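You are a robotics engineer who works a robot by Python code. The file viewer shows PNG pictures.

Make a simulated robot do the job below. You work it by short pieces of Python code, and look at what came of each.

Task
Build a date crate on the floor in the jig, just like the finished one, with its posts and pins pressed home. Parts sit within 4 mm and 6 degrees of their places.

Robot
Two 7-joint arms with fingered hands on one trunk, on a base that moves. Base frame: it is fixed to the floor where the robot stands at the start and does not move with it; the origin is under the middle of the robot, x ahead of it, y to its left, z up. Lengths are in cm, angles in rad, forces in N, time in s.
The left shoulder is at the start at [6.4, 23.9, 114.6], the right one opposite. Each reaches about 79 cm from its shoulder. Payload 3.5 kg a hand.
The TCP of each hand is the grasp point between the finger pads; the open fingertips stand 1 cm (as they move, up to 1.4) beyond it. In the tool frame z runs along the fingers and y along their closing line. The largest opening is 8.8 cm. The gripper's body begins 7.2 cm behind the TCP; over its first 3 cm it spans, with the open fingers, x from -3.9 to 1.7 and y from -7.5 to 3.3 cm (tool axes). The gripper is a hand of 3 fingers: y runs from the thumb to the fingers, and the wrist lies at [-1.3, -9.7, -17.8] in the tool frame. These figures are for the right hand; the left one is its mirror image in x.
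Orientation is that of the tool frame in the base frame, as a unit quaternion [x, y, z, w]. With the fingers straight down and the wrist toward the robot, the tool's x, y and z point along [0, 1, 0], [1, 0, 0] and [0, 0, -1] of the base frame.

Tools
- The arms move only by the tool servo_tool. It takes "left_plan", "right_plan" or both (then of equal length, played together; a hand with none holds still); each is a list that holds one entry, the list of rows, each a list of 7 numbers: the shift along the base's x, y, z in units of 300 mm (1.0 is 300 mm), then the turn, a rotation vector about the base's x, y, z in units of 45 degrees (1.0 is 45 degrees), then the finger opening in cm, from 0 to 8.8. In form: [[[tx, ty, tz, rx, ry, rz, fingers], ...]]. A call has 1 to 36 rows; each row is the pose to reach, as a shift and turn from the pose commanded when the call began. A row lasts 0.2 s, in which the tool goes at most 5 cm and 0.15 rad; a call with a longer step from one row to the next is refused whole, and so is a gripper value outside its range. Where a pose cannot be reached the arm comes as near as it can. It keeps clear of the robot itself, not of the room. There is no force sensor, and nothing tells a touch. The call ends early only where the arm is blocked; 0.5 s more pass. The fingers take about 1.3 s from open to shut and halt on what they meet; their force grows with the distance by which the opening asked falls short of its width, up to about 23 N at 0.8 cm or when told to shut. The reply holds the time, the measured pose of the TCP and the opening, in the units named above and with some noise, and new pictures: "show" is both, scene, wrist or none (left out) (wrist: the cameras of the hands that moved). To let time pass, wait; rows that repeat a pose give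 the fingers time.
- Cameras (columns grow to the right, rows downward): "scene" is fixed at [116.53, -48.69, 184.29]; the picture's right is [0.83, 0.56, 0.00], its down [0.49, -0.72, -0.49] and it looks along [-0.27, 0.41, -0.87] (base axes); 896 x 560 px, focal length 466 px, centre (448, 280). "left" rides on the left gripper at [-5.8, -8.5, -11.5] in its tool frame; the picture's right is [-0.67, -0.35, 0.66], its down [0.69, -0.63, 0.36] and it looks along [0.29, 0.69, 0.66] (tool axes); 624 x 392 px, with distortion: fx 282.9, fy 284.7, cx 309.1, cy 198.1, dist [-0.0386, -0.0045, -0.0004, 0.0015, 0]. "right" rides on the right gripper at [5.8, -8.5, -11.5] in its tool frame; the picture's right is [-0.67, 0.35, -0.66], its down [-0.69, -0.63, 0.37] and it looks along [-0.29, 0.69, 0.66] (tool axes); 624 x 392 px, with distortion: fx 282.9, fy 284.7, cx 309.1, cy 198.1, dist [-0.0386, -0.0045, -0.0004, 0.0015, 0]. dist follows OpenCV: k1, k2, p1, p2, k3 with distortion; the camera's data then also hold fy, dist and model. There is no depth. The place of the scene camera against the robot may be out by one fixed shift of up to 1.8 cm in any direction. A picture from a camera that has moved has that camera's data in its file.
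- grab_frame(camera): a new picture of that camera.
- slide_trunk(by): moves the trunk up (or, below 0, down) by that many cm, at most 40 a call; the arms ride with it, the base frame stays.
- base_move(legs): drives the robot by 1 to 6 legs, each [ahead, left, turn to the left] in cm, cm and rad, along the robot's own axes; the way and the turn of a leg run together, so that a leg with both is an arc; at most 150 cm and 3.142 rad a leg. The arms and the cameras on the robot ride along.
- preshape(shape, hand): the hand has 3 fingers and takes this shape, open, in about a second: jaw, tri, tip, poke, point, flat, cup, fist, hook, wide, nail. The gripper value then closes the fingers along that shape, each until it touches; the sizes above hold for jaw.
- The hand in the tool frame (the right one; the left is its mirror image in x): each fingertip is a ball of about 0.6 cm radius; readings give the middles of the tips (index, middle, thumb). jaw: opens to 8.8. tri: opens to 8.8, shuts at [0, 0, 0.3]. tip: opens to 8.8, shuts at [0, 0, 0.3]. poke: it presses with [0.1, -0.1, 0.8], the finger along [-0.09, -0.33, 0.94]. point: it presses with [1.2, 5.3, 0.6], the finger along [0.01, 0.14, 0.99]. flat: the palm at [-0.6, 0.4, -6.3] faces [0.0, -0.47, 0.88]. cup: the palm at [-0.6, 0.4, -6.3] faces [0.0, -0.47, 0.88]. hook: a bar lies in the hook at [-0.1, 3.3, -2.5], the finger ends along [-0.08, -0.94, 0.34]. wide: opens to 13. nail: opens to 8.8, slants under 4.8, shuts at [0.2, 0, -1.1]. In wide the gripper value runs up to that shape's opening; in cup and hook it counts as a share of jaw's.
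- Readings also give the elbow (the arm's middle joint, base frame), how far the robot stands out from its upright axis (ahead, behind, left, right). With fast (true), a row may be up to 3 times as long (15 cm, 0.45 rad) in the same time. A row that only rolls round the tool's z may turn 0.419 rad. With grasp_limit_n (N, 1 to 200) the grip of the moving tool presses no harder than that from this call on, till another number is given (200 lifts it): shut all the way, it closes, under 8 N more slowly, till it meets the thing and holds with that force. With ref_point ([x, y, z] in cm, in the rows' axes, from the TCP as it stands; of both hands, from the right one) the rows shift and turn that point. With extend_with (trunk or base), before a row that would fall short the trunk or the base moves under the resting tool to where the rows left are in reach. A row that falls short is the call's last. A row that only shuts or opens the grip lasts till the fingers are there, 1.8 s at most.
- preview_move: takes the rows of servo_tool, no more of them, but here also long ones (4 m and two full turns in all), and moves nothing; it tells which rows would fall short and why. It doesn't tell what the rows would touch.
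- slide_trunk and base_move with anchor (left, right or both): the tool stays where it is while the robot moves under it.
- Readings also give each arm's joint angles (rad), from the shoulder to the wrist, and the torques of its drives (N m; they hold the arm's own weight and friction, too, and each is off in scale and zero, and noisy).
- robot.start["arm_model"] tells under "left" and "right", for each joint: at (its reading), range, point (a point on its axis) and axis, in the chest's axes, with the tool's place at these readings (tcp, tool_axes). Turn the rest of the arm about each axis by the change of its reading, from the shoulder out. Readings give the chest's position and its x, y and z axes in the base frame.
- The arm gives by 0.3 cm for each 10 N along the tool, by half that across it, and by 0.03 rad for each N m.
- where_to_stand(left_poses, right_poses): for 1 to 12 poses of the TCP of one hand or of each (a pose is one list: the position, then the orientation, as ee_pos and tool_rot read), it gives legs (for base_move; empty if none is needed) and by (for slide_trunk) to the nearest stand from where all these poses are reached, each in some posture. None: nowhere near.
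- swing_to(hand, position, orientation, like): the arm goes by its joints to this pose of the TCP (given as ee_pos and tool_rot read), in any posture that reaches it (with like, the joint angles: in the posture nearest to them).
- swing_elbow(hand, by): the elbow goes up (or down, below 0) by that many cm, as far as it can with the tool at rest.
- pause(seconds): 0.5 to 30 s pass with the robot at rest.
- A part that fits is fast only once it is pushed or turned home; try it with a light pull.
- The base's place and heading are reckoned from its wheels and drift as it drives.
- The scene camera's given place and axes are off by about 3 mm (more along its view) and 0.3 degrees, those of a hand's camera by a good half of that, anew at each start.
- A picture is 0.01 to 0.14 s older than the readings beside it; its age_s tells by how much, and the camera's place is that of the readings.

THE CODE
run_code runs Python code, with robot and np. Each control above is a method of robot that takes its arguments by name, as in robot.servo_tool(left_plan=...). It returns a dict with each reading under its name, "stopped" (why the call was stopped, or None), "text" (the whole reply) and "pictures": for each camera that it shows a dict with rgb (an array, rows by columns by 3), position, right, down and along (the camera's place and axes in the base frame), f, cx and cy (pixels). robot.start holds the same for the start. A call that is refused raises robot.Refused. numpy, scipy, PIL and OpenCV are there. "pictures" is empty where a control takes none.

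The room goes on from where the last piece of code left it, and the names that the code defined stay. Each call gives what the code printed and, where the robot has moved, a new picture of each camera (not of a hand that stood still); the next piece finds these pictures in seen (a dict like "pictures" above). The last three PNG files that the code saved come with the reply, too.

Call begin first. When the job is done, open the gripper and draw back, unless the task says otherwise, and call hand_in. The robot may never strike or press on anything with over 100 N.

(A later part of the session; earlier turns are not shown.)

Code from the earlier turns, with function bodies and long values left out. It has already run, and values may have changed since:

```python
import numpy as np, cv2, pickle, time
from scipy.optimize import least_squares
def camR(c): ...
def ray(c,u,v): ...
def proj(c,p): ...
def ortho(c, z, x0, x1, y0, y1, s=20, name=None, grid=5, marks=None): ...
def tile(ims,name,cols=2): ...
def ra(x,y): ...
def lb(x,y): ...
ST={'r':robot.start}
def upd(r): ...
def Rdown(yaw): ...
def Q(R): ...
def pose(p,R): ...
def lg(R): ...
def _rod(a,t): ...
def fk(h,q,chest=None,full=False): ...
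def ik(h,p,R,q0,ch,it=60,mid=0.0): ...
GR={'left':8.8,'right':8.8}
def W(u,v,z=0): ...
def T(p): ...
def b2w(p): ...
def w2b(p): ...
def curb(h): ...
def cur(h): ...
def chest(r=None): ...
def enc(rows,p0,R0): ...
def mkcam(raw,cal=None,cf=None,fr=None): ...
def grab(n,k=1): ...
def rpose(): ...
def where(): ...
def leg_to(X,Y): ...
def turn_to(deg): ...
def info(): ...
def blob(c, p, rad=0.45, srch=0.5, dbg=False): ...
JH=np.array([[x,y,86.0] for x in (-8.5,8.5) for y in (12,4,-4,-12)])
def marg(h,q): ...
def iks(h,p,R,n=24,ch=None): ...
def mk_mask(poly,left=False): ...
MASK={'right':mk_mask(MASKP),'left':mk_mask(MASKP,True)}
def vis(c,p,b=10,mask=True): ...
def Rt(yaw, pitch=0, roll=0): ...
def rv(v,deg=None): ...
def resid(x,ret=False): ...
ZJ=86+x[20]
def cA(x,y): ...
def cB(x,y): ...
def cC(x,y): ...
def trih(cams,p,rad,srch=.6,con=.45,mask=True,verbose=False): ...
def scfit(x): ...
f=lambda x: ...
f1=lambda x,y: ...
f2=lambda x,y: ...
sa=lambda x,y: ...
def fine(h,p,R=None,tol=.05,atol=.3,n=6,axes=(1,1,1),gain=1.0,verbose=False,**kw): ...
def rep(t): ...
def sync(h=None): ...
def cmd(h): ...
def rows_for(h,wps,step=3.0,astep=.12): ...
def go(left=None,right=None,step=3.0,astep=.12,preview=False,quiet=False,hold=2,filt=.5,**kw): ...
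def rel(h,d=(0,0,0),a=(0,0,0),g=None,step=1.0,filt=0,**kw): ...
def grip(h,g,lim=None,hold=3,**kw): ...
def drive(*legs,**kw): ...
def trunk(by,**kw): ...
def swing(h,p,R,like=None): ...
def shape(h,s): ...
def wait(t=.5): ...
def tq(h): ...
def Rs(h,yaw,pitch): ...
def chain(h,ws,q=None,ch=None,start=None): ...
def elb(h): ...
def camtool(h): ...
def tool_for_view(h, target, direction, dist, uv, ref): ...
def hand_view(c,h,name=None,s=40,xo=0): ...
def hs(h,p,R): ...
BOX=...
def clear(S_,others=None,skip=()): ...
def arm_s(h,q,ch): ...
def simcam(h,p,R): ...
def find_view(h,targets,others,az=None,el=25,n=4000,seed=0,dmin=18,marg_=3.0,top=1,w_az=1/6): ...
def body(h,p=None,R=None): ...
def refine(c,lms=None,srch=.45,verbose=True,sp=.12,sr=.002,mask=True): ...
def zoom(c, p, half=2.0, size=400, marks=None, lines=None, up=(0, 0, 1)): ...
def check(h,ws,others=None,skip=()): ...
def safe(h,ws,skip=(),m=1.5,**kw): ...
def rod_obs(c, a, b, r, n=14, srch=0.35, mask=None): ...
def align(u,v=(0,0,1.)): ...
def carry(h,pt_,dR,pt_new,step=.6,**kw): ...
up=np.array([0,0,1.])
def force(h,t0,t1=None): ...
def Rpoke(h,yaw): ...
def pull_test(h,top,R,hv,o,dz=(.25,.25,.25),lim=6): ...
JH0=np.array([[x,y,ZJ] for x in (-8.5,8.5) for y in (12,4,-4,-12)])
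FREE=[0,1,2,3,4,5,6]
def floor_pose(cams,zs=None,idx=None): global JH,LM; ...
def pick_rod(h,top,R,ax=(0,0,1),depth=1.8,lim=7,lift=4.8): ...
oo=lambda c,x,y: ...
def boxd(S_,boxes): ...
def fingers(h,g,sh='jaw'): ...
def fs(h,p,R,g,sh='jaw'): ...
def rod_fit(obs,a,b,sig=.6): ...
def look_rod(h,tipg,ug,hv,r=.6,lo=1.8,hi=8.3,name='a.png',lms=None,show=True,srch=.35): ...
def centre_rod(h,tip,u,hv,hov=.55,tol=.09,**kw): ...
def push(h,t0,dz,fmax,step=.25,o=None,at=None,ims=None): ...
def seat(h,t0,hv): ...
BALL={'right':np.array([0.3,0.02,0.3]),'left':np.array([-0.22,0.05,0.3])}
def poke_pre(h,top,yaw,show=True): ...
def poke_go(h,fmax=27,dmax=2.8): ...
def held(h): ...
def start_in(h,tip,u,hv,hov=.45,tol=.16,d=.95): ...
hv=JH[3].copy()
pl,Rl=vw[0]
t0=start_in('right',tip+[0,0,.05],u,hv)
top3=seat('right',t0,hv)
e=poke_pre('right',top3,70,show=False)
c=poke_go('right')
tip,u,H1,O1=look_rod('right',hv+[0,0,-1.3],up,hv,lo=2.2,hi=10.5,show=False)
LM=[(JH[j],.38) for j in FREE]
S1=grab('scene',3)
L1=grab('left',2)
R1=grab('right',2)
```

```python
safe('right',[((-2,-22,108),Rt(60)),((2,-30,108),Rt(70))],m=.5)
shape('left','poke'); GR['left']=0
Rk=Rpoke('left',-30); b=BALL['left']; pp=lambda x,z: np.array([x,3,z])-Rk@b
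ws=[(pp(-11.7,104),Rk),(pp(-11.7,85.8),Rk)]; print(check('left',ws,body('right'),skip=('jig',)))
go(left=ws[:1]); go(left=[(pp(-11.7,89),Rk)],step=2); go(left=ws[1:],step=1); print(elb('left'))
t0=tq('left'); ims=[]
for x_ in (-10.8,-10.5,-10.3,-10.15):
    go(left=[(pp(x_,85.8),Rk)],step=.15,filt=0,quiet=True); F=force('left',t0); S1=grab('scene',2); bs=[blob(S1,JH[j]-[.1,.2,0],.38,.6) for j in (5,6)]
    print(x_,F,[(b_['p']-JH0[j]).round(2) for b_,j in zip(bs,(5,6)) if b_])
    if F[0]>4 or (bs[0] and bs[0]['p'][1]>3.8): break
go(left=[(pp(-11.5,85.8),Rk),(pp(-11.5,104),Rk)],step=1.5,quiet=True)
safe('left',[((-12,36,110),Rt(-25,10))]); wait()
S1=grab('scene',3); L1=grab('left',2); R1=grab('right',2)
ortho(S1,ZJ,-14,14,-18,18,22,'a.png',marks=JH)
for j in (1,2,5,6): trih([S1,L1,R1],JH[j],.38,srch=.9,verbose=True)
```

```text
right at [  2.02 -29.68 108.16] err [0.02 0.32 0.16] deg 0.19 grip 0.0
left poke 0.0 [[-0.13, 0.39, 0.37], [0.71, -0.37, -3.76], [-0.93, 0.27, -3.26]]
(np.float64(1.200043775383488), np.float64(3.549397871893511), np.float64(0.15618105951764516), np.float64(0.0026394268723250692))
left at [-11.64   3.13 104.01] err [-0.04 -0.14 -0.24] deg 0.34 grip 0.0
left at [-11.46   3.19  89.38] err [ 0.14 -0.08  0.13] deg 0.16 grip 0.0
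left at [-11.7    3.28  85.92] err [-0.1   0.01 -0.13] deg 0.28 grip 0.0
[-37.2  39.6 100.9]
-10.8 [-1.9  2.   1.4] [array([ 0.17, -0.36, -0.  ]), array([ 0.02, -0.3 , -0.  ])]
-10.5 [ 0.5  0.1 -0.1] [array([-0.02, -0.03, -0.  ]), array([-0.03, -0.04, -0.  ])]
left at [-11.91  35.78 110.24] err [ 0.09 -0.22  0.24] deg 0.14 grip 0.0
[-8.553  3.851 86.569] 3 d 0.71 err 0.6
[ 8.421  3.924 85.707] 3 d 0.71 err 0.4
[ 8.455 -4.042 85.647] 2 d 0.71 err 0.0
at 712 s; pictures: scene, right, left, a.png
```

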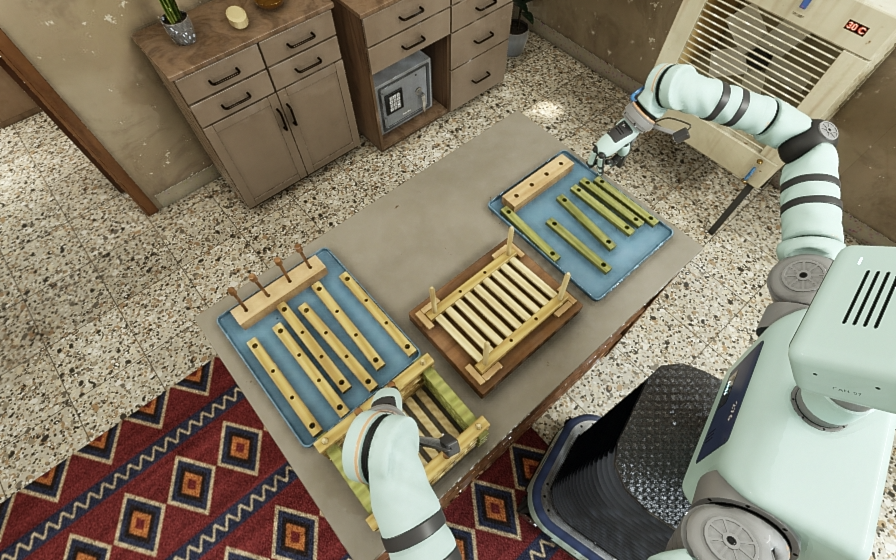

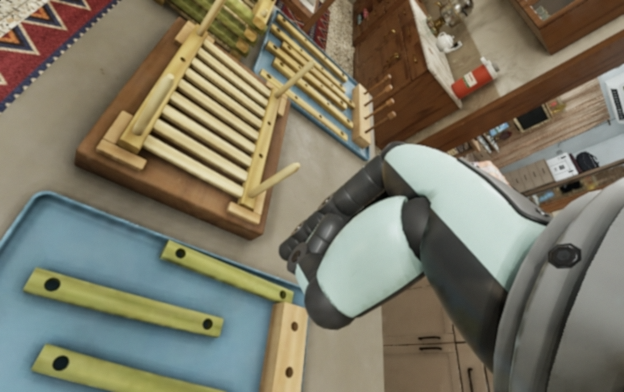

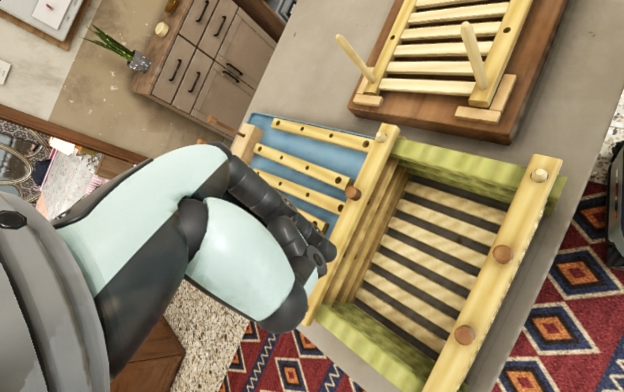

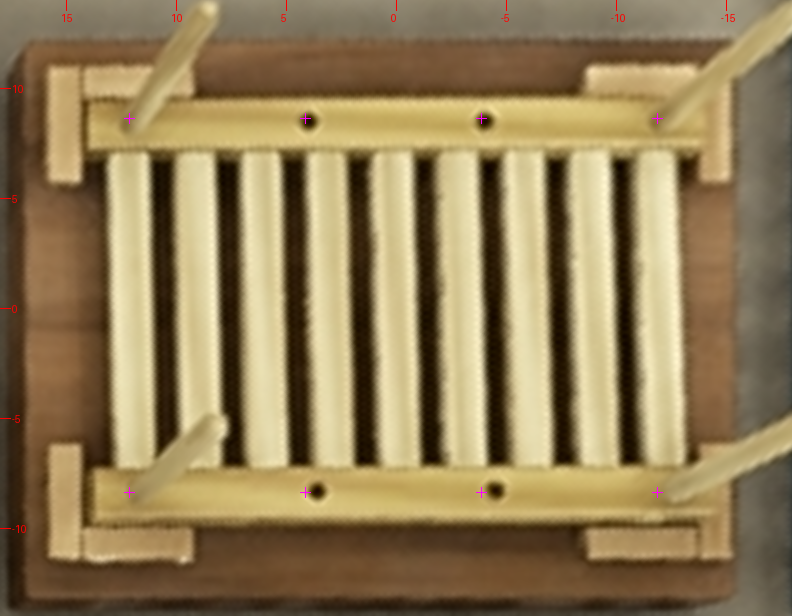

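```python
go(right=[((0,-24,106),Rt(80,10))],quiet=True)
go(left=[(pp(-11.7,106),Rk)],quiet=True); go(left=[(pp(-11.7,89),Rk)],step=2,quiet=True); go(left=[(pp(-11.7,85.6),Rk)],step=1)
t0=tq('left'); ims=[]
for x_ in (-10.8,-10.5,-10.35,-10.2,-10.05):
    go(left=[(pp(x_,85.6),Rk)],step=.15,filt=0,quiet=True); F=force('left',t0); R1=grab('right',2); b_=blob(R1,JH0[2]+[0,.5,0],.38,1.3)
    print(x_,F,(b_['p']-JH0[2]).round(2) if b_ else None); ims.append(zoom(R1,[-9,-10,85.6],3,260,marks=[JH0[3]])[0])
    if F[0]>4 or (b_ and b_['p'][1]<-3.7): break
go(left=[(pp(-11.5,85.6),Rk),(pp(-11.5,104),Rk)],step=1.5,quiet=True)
safe('left',[((-12,36,110),Rt(-25,10))]); wait()
S1=grab('scene',3); L1=grab('left',2); R1=grab('right',2)
ortho(S1,ZJ,-14,14,-18,18,22,'a.png',marks=JH0); tile(ims,'b.png',5)
for j in (1,2,5,6): trih([S1,L1,R1],JH[j],.38,srch=.9,verbose=True)
```

```text
left at [-11.63   3.37  85.89] err [-0.03  0.1   0.04] deg 0.26 grip 0.0
-10.8 [ 0.3 -0.1  0. ] None
-10.5 [ 1.  -0.8 -0.9] None
-10.35 [ 1.1 -0.6 -0.1] [0.21 0.02 0.  ]
left at [-12.    36.24 109.93] err [ 0.    0.24 -0.07] deg 0.38 grip 0.0
[-8.458  3.874 85.747] 3 d 0.72 err 1.1
[ 8.517  3.907 85.759] 3 d 0.73 err 0.8
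at 731 s; pictures: scene, right, left, a.png, b.png
```

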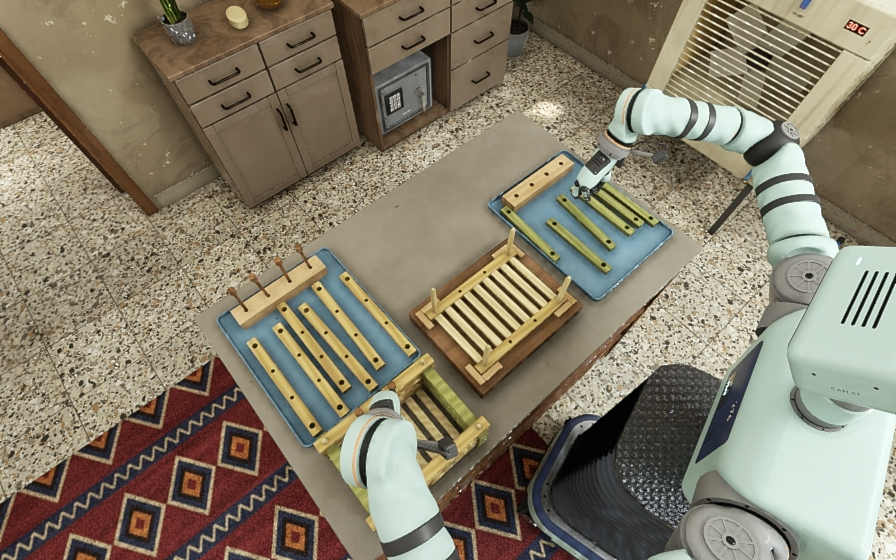

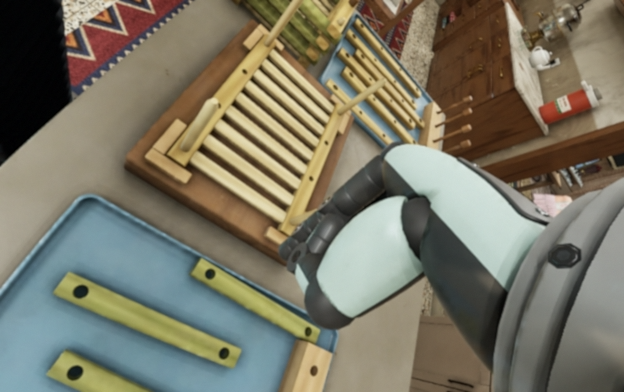

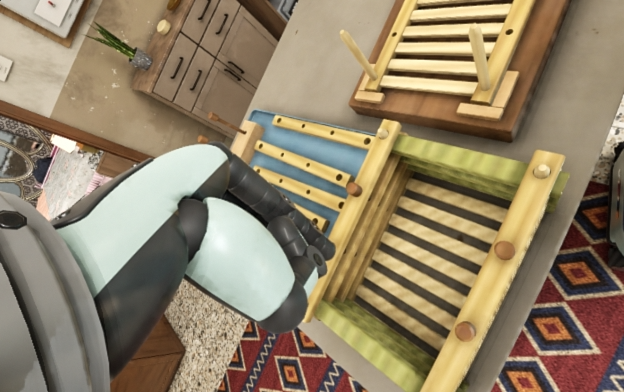

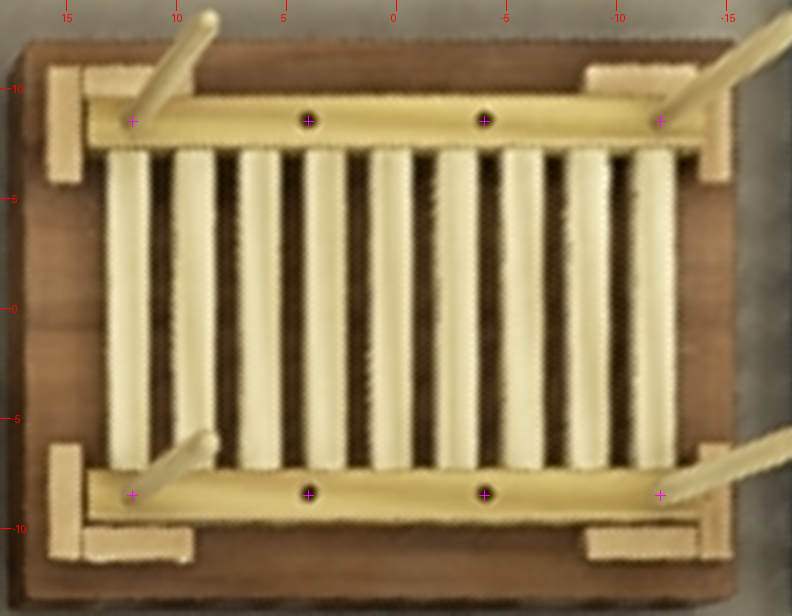

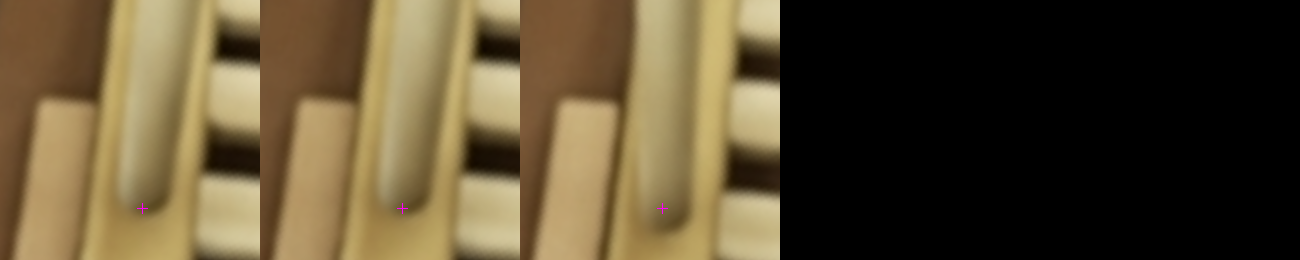

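```python
floor_pose([S1]); hv=JH[3].copy()
safe('left',[(np.r_[pl[:2],108],Rl),(pl,Rl)]); wait()
top3=hv+[0,0,10.82]; go(right=[(top3+[0,0,7],Rpoke('right',70))]); wait()
tip,u,H1,O1=look_rod('right',hv+[0,0,-1.3],up,hv,lo=2.2,hi=10.5,show=False); top3=tip+u*12.12; print(top3)
e=poke_pre('right',top3,70); print(ST['r']['right_fingertips'])
```

```text
floor [ 0.06 -0.04] deg 0.08 n 4 res 0.04
left at [-2.42 -1.55 98.07] err [-0.09 -0.28  0.15] deg 0.17 grip 0.0
right at [ -8.67 -12.33 103.22] err [-0.24 -0.27 -0.25] deg 0.30 grip 0.0
n [14, 14] res 0.01 off [ 0.05 -0.01 -1.3 ] tilt [-0.1  0.2]
[ -8.401 -12.012  96.465]
ball off [ 0.1  -0.07  1.15]
[[0.23, -0.01, 0.18], [-0.73, -0.33, -4.04], [0.54, -0.2, -3.55]]
at 740 s; pictures: scene, right, left, a.png
```

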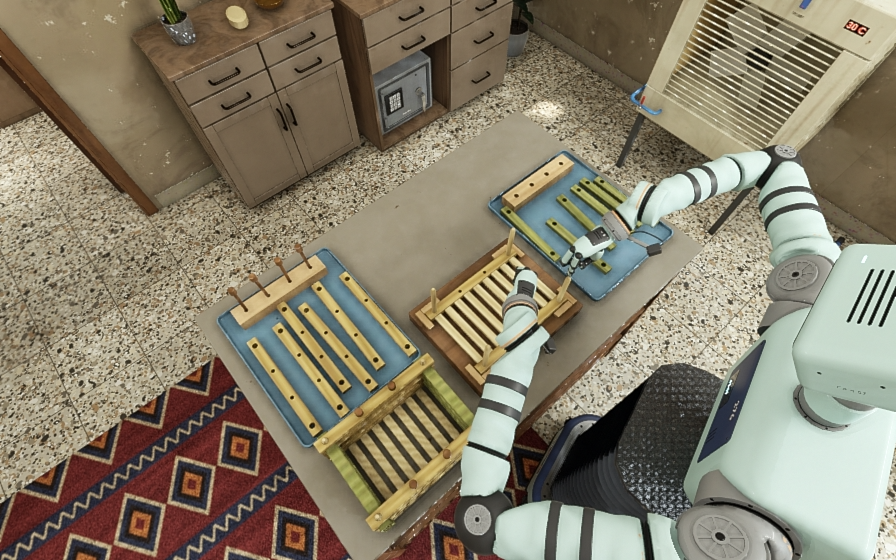

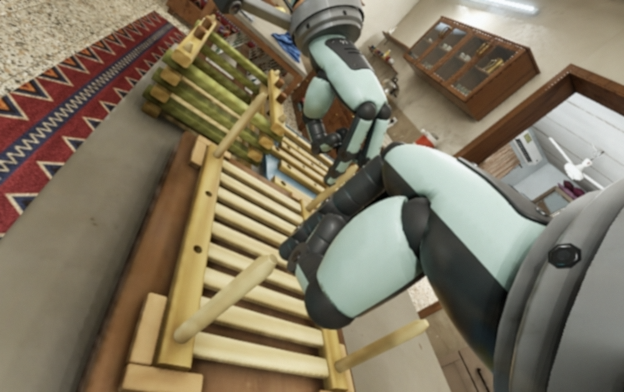

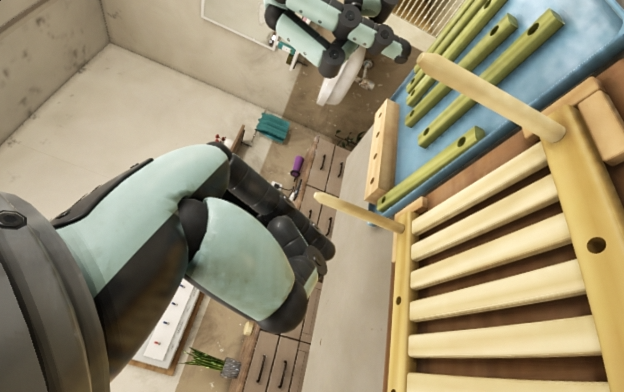

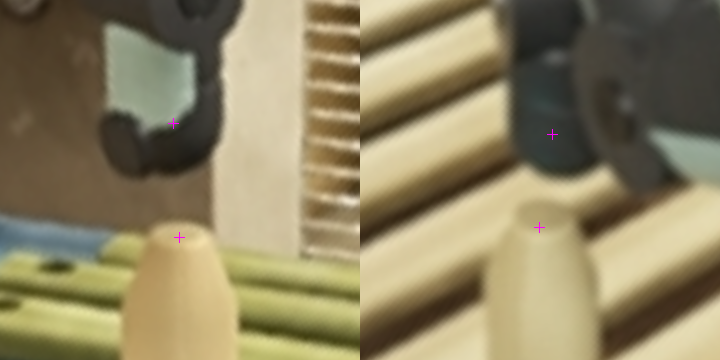

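```python
def poke_go(h,fmax=27,dmax=2.8,slip=True):
    t0=tq(h); z0=cmd(h)[0][2]; fp=0
    for k in range(int(dmax/.25)):
        rel(h,(0,0,-.25),step=.125,quiet=True); F=force(h,t0); print('  z %.2f'%cur(h)[0][2],F,end='')
        if F[2]<-fmax or np.hypot(*F[:2])>10: break
        if slip and fp>5 and -F[2]<fp-1.5: print(' SLIP',end=''); break
        fp=-F[2]
    print(); c=grab('left' if h=='right' else 'right')
    p,R=cmd(h); go(**{h:[([p[0],p[1],z0],R)]},step=.5,quiet=True,filt=0); rel(h,(0,0,3),step=1.5,filt=.5,quiet=True); return c
rel('right',(-.17,.03,-.3),quiet=True); c=poke_go('right'); wait()
tip,u,H1,O1=look_rod('right',hv+[0,0,-1.3],up,hv,lo=2.2,hi=10.5,show=False)
tile([zoom(c,top3,1.5,240,marks=[top3])[0],zoom(O1,top3,1.5,240,marks=[top3])[0]],'b.png')
```

```text
z 97.22 [-0.1 -0.3 -1.3]  z 97.04 [ 0.1 -0.7 -4.3]  z 96.98 [-1.4  0.3 -8.9]  z 96.94 [ -1.4   1.4 -14.7]  z 96.92 [ -1.    1.  -19.5]  z 96.84 [ -0.1   5.3 -27.4]
n [14, 14] res 0.00 off [ 0.05  0.   -1.3 ] tilt [-0.2  0.2]
at 750 s; pictures: scene, right, b.png
```

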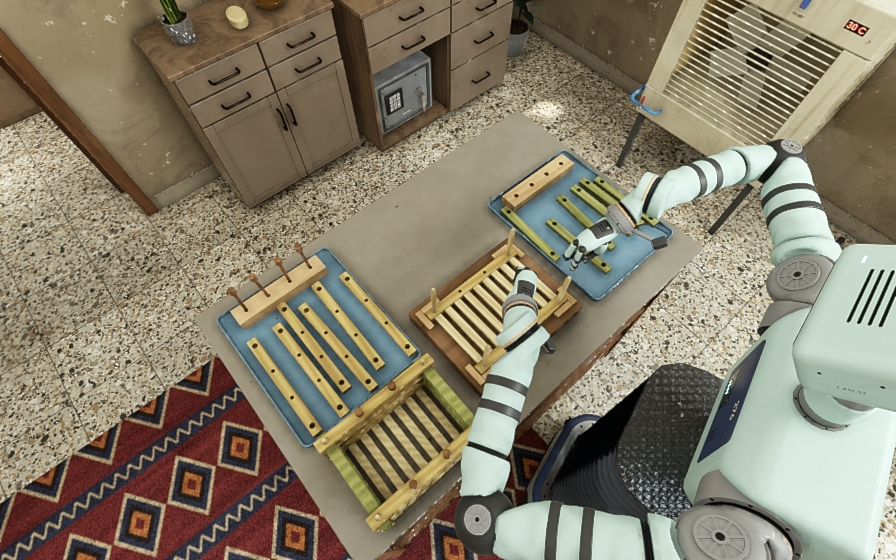

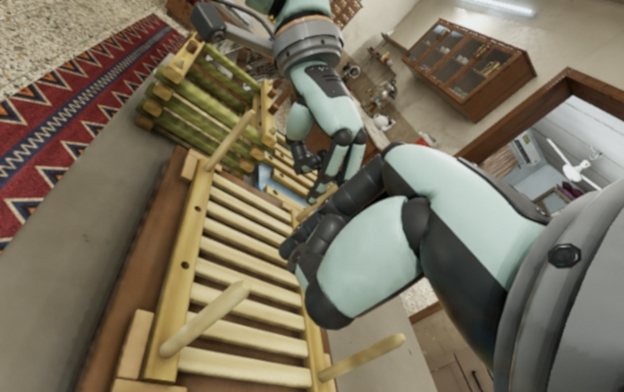

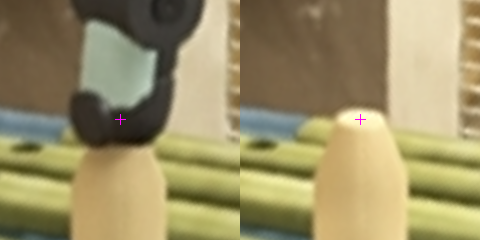

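```python
safe('left',[(cmd('left')[0]+[0,0,10],cmd('left')[1]),((-6,32,110),Rt(-45,10))])
go(right=[((-2,-26,106),Rt(85))]); shape('right','jaw'); grip('right',4.0,hold=0)
ZS=82.05
GS=[np.array([[*a,ZS],[*b,ZS]]) for a,b in [((2.525,-22.755),(19.513,-23.56)),((-8.318,-30.126),(8.679,-30.162)),((-4.563,-36.671),(12.332,-38.178)),((-4.85,-43.92),(12.144,-43.898)),((-4.74,-47.95),(12.259,-47.788)),((-7.15,-51.33),(9.852,-51.244))]]
def slat_pose(H,h,off=0,dz=-.42):
    # H: first and last hole (top face); tool pose for a crosswise grip
    a=H[-1]-H[0]; ang=np.degrees(np.arctan2(a[1],a[0])); R=Rt(ang+(90 if h=='right' else -90)); c=(H[0]+H[-1])/2+a/np.linalg.norm(a)*off
    return c+[0,0,dz]-R@[(-.1 if h=='right' else .1),0,0],R
def holes_at(c,H,rads,srch=.6):
    out=[]
    for p,r_ in zip(H,rads):
        b=blob(c,p,r_,srch) if vis(c,p,8,mask=False) else None
        out.append(b if b and b['con']>.4 and 1.5*r_<b['d']<2.5*r_ else None)
    return out
p,R=slat_pose(GS[1],'right'); go(right=[(p+[0,0,5],R)],step=2); wait(); c=grab('right',2); print(elb('right'),ST['r']['right_joint angles'])
print([None if b is None else (b['p']-q).round(2) for b,q in zip(holes_at(c,GS[1],(.62,.62)),GS[1])])
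S1=grab('scene',2); print([[None if b is None else (b['p']-q).round(2)[:2] for b,q in zip(holes_at(S1,G,(.6,.6)),G)] for G in GS])
```

```text
left at [ -6.14  32.18 109.97] err [-0.14  0.18 -0.03] deg 0.37 grip 0.0
right at [ -2.09 -26.08 105.58] err [-0.09 -0.08 -0.42] deg 0.20 grip 0.0
right jaw 8.16 [[0.38, 4.27, 0.45], [-0.87, 4.55, 0.35], [-0.01, -4.7, 0.29]]
right grip 3.84 [[0.51, 2.58, 0.49], [-0.88, 2.61, 0.24], [-0.04, -2.69, 0.27]]
right at [ -0.03 -29.99  86.57] err [-0.11  0.16 -0.06] deg 0.26 grip 3.91
[-23.2 -52.6 109.6] [0.675, 1.377, -0.674, 1.632, 2.351, -1.267, -0.775]
[array([0.  , 0.07, 0.  ]), array([0.13, 0.04, 0.  ])]
[[array([ 0.01, -0.1 ]), array([ 0.04, -0.14])], [array([ 0.01, -0.08]), array([ 0.01, -0.1 ])], [array([-0.03, -0.08]), array([ 0.04, -0.14])], [array([ 0.01, -0.12]), array([ 0.02, -0.13])], [array([ 0.05, -0.1 ]), array([ 0.06, -0.18])], [array([ 0.04, -0.08]), None]]
at 762 s; pictures: scene, right, left
```

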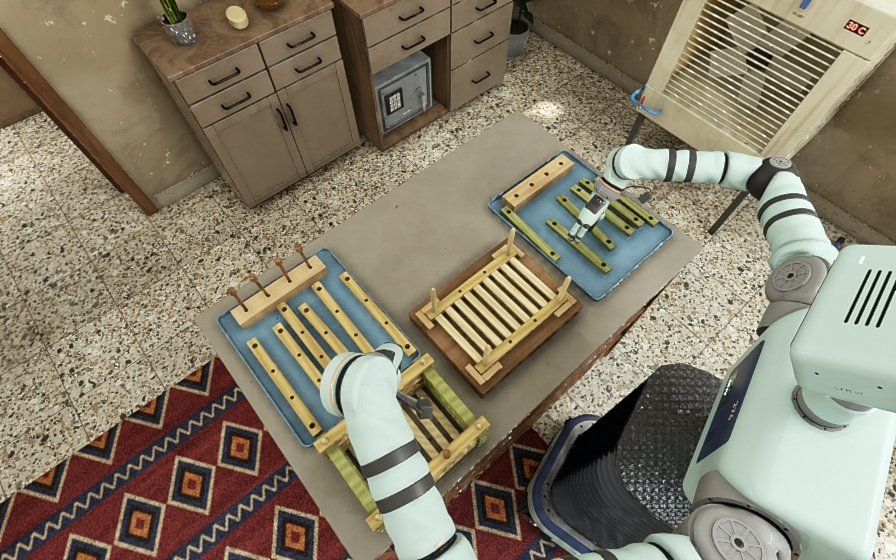

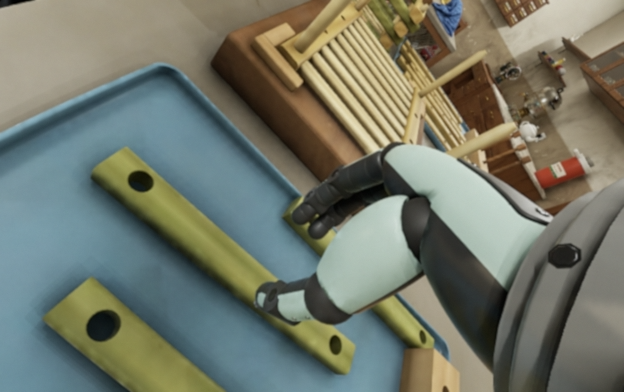

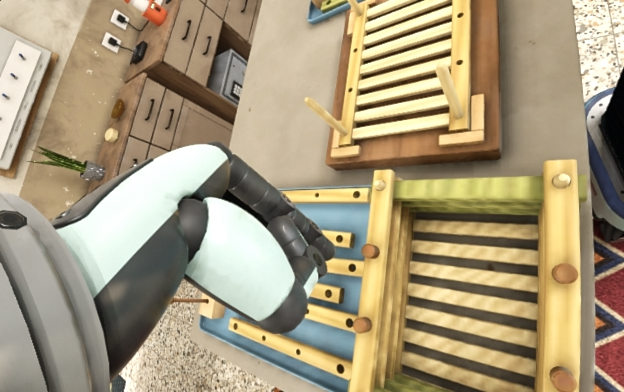

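```python
t0=tq('right'); go(right=[(p+[0,0,1.5],R)],step=1,quiet=True); go(right=[(p,R)],step=.5); print(force('right',t0))
grip('right',2.9,hold=0); grip('right',0,lim=10,hold=6); wait()
c0=grab('right',2); bs=holes_at(c0,GS[1],(.62,.62)); HT=np.array([c0['tool'][1].T@(b['p']-c0['tool'][0]) for b in bs]); print(HT,np.linalg.norm(HT[0]-HT[1]))
rel('right',(0,0,3),step=.8,quiet=True); wait(); c1=grab('right',2)
Hw=HT@c1['tool'][1].T+c1['tool'][0]; bs=holes_at(c1,Hw,(.62,.62)); print([None if b is None else ((b['p']-q).round(2),round(b['d'],2),round(b['con'],2)) for b,q in zip(bs,Hw)],ST['r']['right_fingertips'])
```

```text
right at [  0.09 -30.07  81.75] err [0.01 0.08 0.12] deg 0.37 grip 3.91
[-0.3 -0.5  0.4]
right grip 3.02 [[0.51, 1.97, 0.32], [-0.99, 1.92, 0.27], [-0.05, -2.09, 0.19]]
right grip 2.13 [[0.5, 1.55, 0.36], [-1.03, 1.64, 0.26], [0.02, -1.59, 0.19]]
[[ 8.483  0.324 -0.299]
 [-8.718 -0.075 -0.283]] 17.20563896780657
[(array([0.04, 0.07, 0.  ]), np.float32(1.28), np.float32(0.91)), (array([-0.02, -0.08,  0.  ]), np.float32(1.27), np.float32(0.85))] [[0.5, 1.55, 0.36], [-1.03, 1.64, 0.26], [0.02, -1.59, 0.19]]
at 770 s; pictures: scene, right
```

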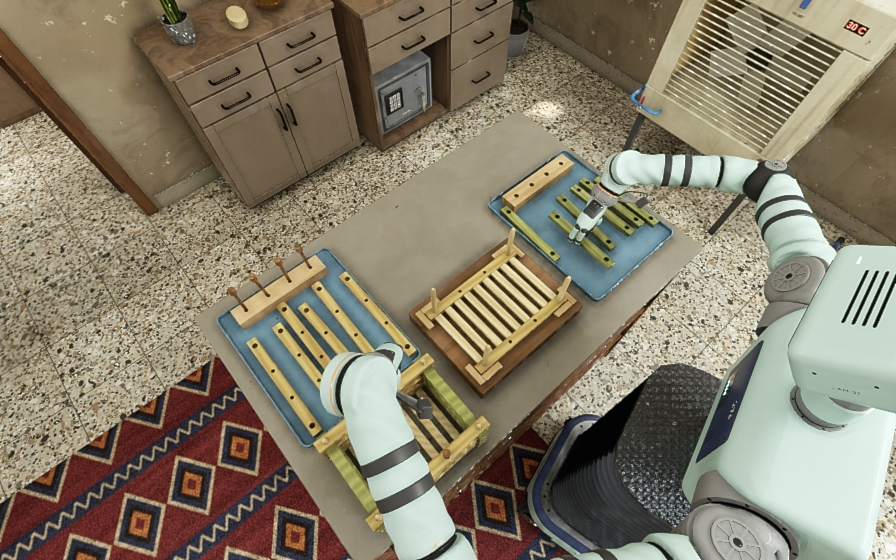

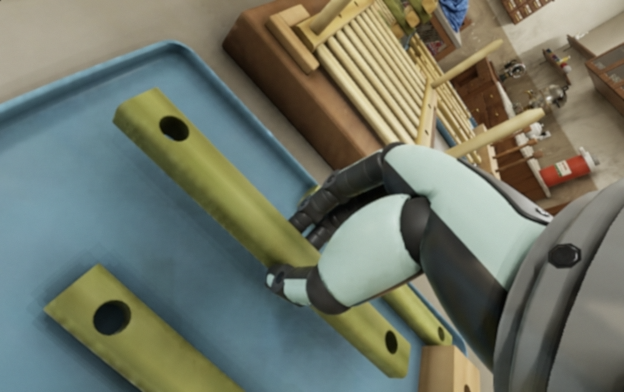

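```python
lib8=r'''
GO=np.array([-8.5,8.5]); GRAD=(.64,.64); YO=np.array([-12,-4,4,12.]); YRAD=(.6,.39,.39,.6)
def slat_fit(h,cams,HT,offs,rads,srch=.5,verbose=True):
    # HT: holes in the tool frame (guess). cams[0] is the holding hand's camera. Returns holes in the tool frame.
    pt,Rt_=cams[0]['tool']; HT=np.array(HT)
    for it in range(2):
        Hw=HT@Rt_.T+pt; ob=[]
        for ci,c in enumerate(cams):
            for k,b in enumerate(holes_at(c,Hw,rads,srch)):
                if b is None: continue
                if c['name'] in MASKS and MASKS[c['name']][int(np.clip(b['uv'][1],0,391)),int(np.clip(b['uv'][0],0,623))]: continue
                ob.append((ci,k,b['uv']))
        if it==0: c0=(HT[0]+HT[-1])/2; a0=HT[-1]-HT[0]; a0/=np.linalg.norm(a0)
        def mk(x):
            a=a0+[0,x[3],x[4]]; a/=np.linalg.norm(a); return c0+x[:3]+offs[:,None]*a
        def f(x):
            H=mk(x)@Rt_.T+pt
            e=[(proj(cams[ci],H[k])-uv)/(.4 if ci==0 else (.35 if cams[ci]['name']=='scene' else .8)) for ci,k,uv in ob]
            return np.r_[np.ravel(e),x[:3]/[.3,.2,.15],x[3:]/[.03,.02]]
        s=least_squares(f,np.zeros(5),loss='soft_l1'); HT=mk(s.x)
    if verbose: print('  slat obs',[(cams[ci]['name'][0],k) for ci,k,_ in ob],'res %.1f'%(np.abs(s.fun[:-5]).max() if ob else -1),'ends',HT[0].round(2),HT[-1].round(2))
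    return HT,len([o for o in ob if o[0]==0])
def slat_align(Hw,A,B,z):
    # rigid move that takes the end holes Hw[0],Hw[-1] level over A and B, top face at z
    c=(Hw[0]+Hw[-1])/2; dR=align(Hw[-1]-Hw[0],(B-A)*[1,1,0]); t=(A+B)/2; t[2]=z
    return c,dR,t
'''
open('lib8.py','w').write(lib8); exec(lib8)
_p=np.array([(262,262),(285,215),(320,172),(388,137),(452,146),(545,196),(624,172),(624,392),(486,392),(418,284),(335,318),(268,296)],np.int32)
MASKS={'right':mk_mask(_p),'left':mk_mask(_p,True)}
HT,n=slat_fit('right',[c1],HT,GO,GRAD)
ZP=96.47
def tops(*js): return [np.r_[JH[j][:2],ZP] for j in js]
A,B=tops(3,7)
p,R=cmd('right'); go(right=[([p[0],p[1],102],R)],step=2.5,quiet=True)
p,R=cmd('right'); c,dR,t=slat_align(HT@R.T+p,A,B,ZP+1.6+2.0); go(right=[(t+dR@(p-c),dR@R)],step=2,astep=.06); wait()
H1=refine(grab('right',2)); S1=grab('scene',2); O1=refine(grab('left',2))
HT,n=slat_fit('right',[H1,S1,O1],HT,GO,GRAD); Hw=HT@H1['tool'][1].T+H1['tool'][0]; print(Hw-[A,B])
tile([zoom(c_,q+[0,0,1.8],(2.5,3),330,marks=[q,w])[0] for c_ in (H1,O1,S1) for q,w in zip((A,B),Hw)],'a.png',6)
```

```text
slat obs [('r', 0), ('r', 1)] res 0.1 ends [ 8.43  0.36 -0.33] [-8.56 -0.23 -0.39]
right at [  0.18 -12.19  99.65] err [ 0.17 -0.08 -0.06] deg 0.19 grip 2.02
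right refined on 1 shift [0.02 0.02 0.01] res 0.02
left refined on 4 shift [-0.    0.01  0.  ] res 0.09
  slat obs [('r', 0), ('r', 1), ('s', 0), ('s', 1)] res 1.1 ends [ 8.52  0.17 -0.4 ] [-8.48 -0.19 -0.45]
[[ 0.121 -0.216  3.595]
 [ 0.119 -0.026  3.617]]
at 775 s; pictures: scene, right, a.png
```

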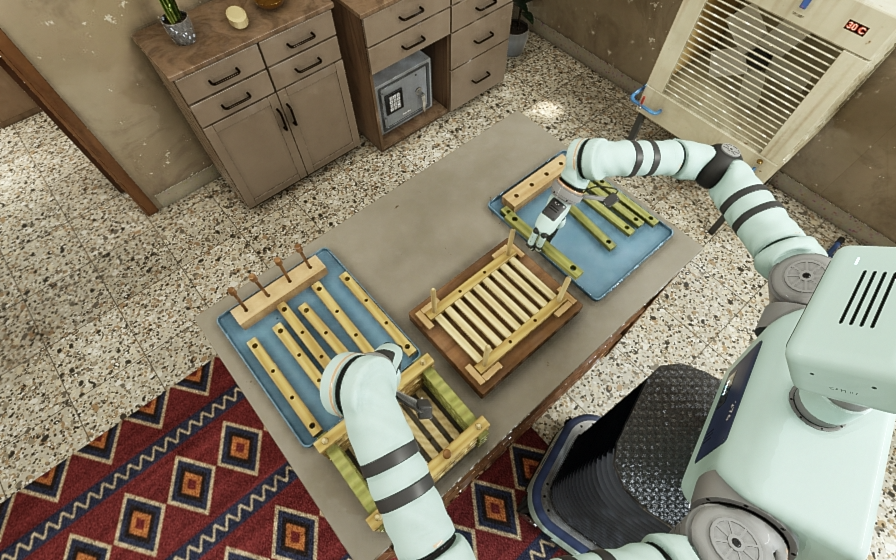

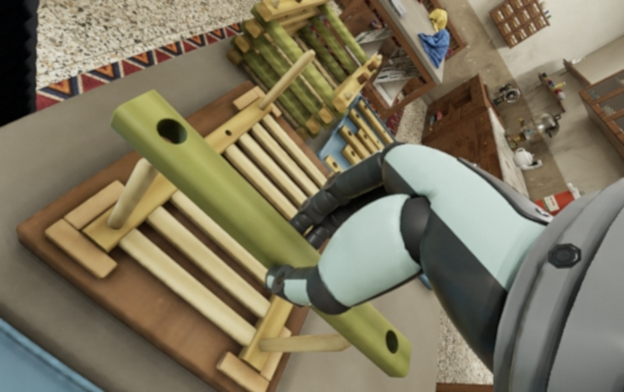

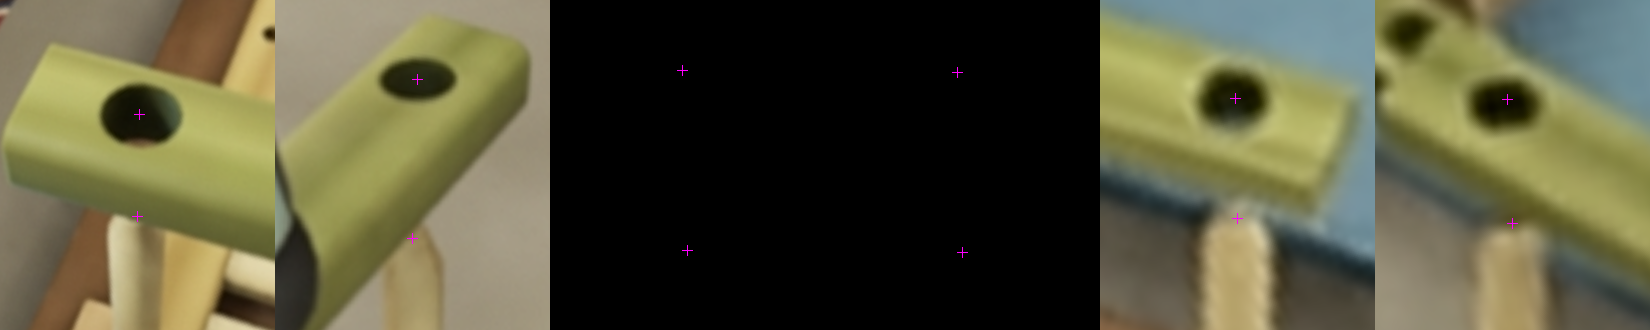

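```python
lib9=r'''
ZTOP={0:ZJ,3:ZJ,4:ZJ,7:ZJ}
def refine2(c,lms=None,srch=.45,verbose=True,sp=.15,sr=.002,rods=(0,3,4,7),zhi=95.2):
    ob=[]; n=c['name']; M=MASK.get(n)
    for p,r_ in (LM if lms is None else lms):
        o=c['position']
        if vis(c,p) and (o[2]-p[2])/np.linalg.norm(o-p)>.3:
            b=blob(c,p,r_,srch)
            if b and b['con']>.5 and 1.6*r_<b['d']<2.4*r_: ob.append((p,b['uv']))
    ro=[]
    for j in rods:
        if zhi-ZTOP[j]<2: continue
        a=np.r_[JH[j][:2],ZTOP[j]+.8]; b=np.r_[JH[j][:2],zhi]
        ro+=[(o[1],o[2],j) for o in rod_obs(c,a,b,.6,n=8,mask=M,srch=srch) if abs(o[3]-1.2)<.09]
    P_=np.array([o[0] for o in ob]).reshape(-1,3); UV=np.array([o[1] for o in ob]).reshape(-1,2)
    rc=[camR(c).T@ray(c,*uv)[1] for uv,_,_ in ro]
    def mk(x):
        d=dict(c); R=rv(x[3:]); d['position']=c['position']+x[:3]; d['right'],d['down'],d['along']=(R@camR(c)).T
        if 'tool' in c: d['tool']=(d['position']+R@(c['tool'][0]-c['position']),R@c['tool'][1])
        return d
    def f(x):
        d=mk(x); e=[(proj(d,P_)-UV).ravel()/.3] if ob else []; Rc=camR(d); r=[]
        for v,(uv,p,j) in zip(rc,ro):
            nn=np.cross(up,Rc@v); r.append((p-d['position'])@nn/np.linalg.norm(nn)/.06)
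        return np.concatenate(e+[np.array(r),x[:3]/sp,x[3:]/sr])
    s=least_squares(f,np.zeros(6),loss='cauchy',x_scale=[1,1,1,.02,.02,.02]); d=mk(s.x)
    if verbose: print('  ',n,'holes',len(ob),'rods',[sum(o[2]==j for o in ro) for j in rods],'shift',(d['tool'][0]-c['tool'][0] if 'tool' in c else s.x[:3]).round(2),'res %.1f'%(np.median(np.abs(s.fun[:-6])) if len(s.fun)>6 else -1))
    return d
def slat_centre(h,HT,js,offs,rads,gap=.5,tol=.16,n=4,name='a.png'):
    A,B=tops(*js)
    for k in range(n):
        wait(); H1=refine2(grab(h,2)); S1=grab('scene',2)
        HT,m=slat_fit(h,[H1,S1],HT,offs,rads); Hw=HT@H1['tool'][1].T+H1['tool'][0]; e=Hw[[0,-1]]-[A,B]-[0,0,1.6+gap]; print('  err',e.round(2).tolist())
        ok=np.linalg.norm(e[:,:2],axis=1).max()<tol and np.abs(e[:,2]).max()<.3
        if ok or k==n-1: break
        c,dR,t=slat_align(Hw,A,B,ZP+1.6+gap)
        if k>0: dR=rv(lg(dR)*.8); t=c+(t-c)*.8
        p,R=cmd(h); po=H1['tool'][0]; go(**{h:[(p+(t+dR@(po-c)-po),dR@R)]},step=.6,astep=.03,filt=0,quiet=True)
    if name: tile([zoom(c_,q+[0,0,1.],(2.2,2.6),260,marks=[q,w])[0] for c_ in (H1,S1) for q,w in zip((A,B),Hw[[0,-1]])],name,4)
    return HT,Hw,(ok or np.linalg.norm(e[:,:2],axis=1).max()<.25)
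def slat_down(h,HT,js,dz,step,offs,rads,t0,fmax=5):
    n=max(1,int(round(dz/step)))
    for k in range(n):
        rel(h,(0,0,-dz/n),step=min(.5,step/2),quiet=True); F=force(h,t0)
        c=grab(h); HT2,m=slat_fit(h,[c],HT,offs,rads,verbose=False)
        print('   z %.2f'%cur(h)[0][2],'F',F,'moved',np.abs(HT2-HT).max().round(2),m)
        if F[2]<-fmax: return False
    return True
'''
open('lib9.py','w').write(lib9); exec(lib9)
HT,Hw,ok=slat_centre('right',HT,(3,7),GO,GRAD)
if ok:
    t0=tq('right'); ok=slat_down('right',HT,(3,7),2.4,.6,GO,GRAD,t0)
```

```text
right holes 1 rods [6, 8, 0, 0] shift [ 0.02  0.07 -0.02] res 0.1
  slat obs [('r', 0), ('r', 1), ('s', 0), ('s', 1)] res 0.3 ends [ 8.5   0.14 -0.45] [-8.5  -0.2  -0.44]
  err [[0.15, -0.22, 1.51], [0.15, 0.02, 1.48]]
   right holes 1 rods [7, 8, 0, 2] shift [0.08 0.04 0.01] res 0.2
  slat obs [('r', 0), ('r', 1), ('s', 0), ('s', 1)] res 0.8 ends [ 8.48  0.15 -0.34] [-8.52 -0.12 -0.37]
  err [[-0.11, -0.05, 0.14], [-0.11, 0.06, 0.14]]
   z 97.67 F [ 0.1 -0.6  0.9] moved 0.23 2
   z 97.05 F [-0.8 -0.8  0.2] moved 0.1 2
   z 96.29 F [-0.5 -1.   1. ] moved 0.0 0
   z 95.50 F [-0.1  0.1  0.2] moved 0.0 0
at 781 s; pictures: scene, right, a.png
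```

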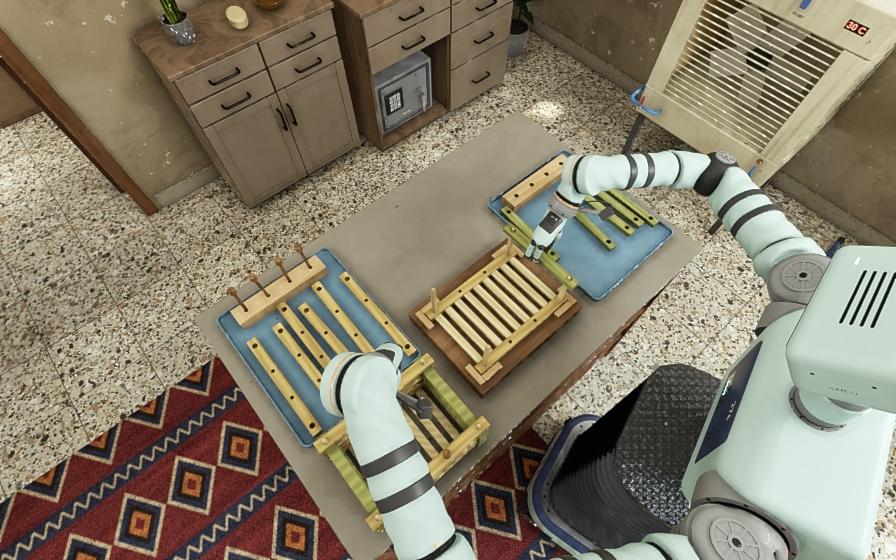

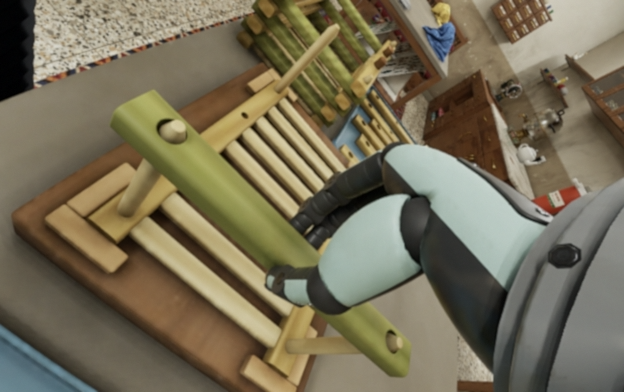

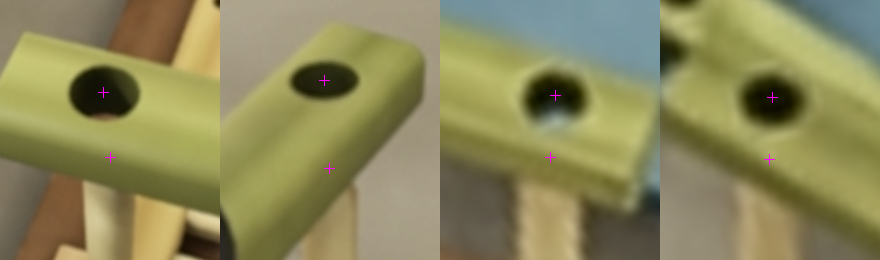

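```python
def slat_seat(h,HT,ztop,t0,open_=4.2):
    # slide down till the top face is at ztop; stop on force
    zt=lambda: (HT@cur(h)[1].T+cur(h)[0])[:,2].mean()
    d=zt()-ztop
    while d>.9:
        s=min(1.5,d-.6); rel(h,(0,0,-s),step=.5,quiet=True,hold=1); F=force(h,t0); d=zt()-ztop; print('   left %.2f'%d,'F',F,end='')
        if F[2]<-5 or np.hypot(*F[:2])>7: print(' STUCK'); return False
    t1=tq(h)
    for k in range(5):
        rel(h,(0,0,-.22),step=.2,quiet=True); F=force(h,t1); d=zt()-ztop; print('   left %.2f'%d,'F',F,end='')
        if F[2]<-2.2 or d<-.1: break
    print(); grip(h,open_,hold=2); sync(h); p,R=cmd(h)
    go(**{h:[([p[0],p[1],max(p[2]+4,101.5)],R)]},step=2,quiet=True); return True
ok=slat_seat('right',HT,ZJ+1.6,t0); wait()
```

```text
left 7.28 F [ 0.1  0.4 -0.3]   left 5.88 F [-0.5 -1.4  1. ]   left 4.34 F [-0.5 -0.5  0.2]   left 2.89 F [-1.1 -0.5  0.2]   left 1.49 F [-1.  -0.5  0.4]   left 0.54 F [-0.8  0.3 -0.3]   left 0.32 F [ 0.3 -1.3  0.9]   left 0.16 F [-0.4 -1.1  1.2]   left -0.00 F [-0.4 -1.1 -1.1]   left -0.05 F [-0.8  0.1 -4.9]
right grip 4.19 [[0.55, 2.71, 0.32], [-0.94, 2.65, 0.31], [0.06, -2.79, 0.26]]
at 795 s; pictures: scene, right
```

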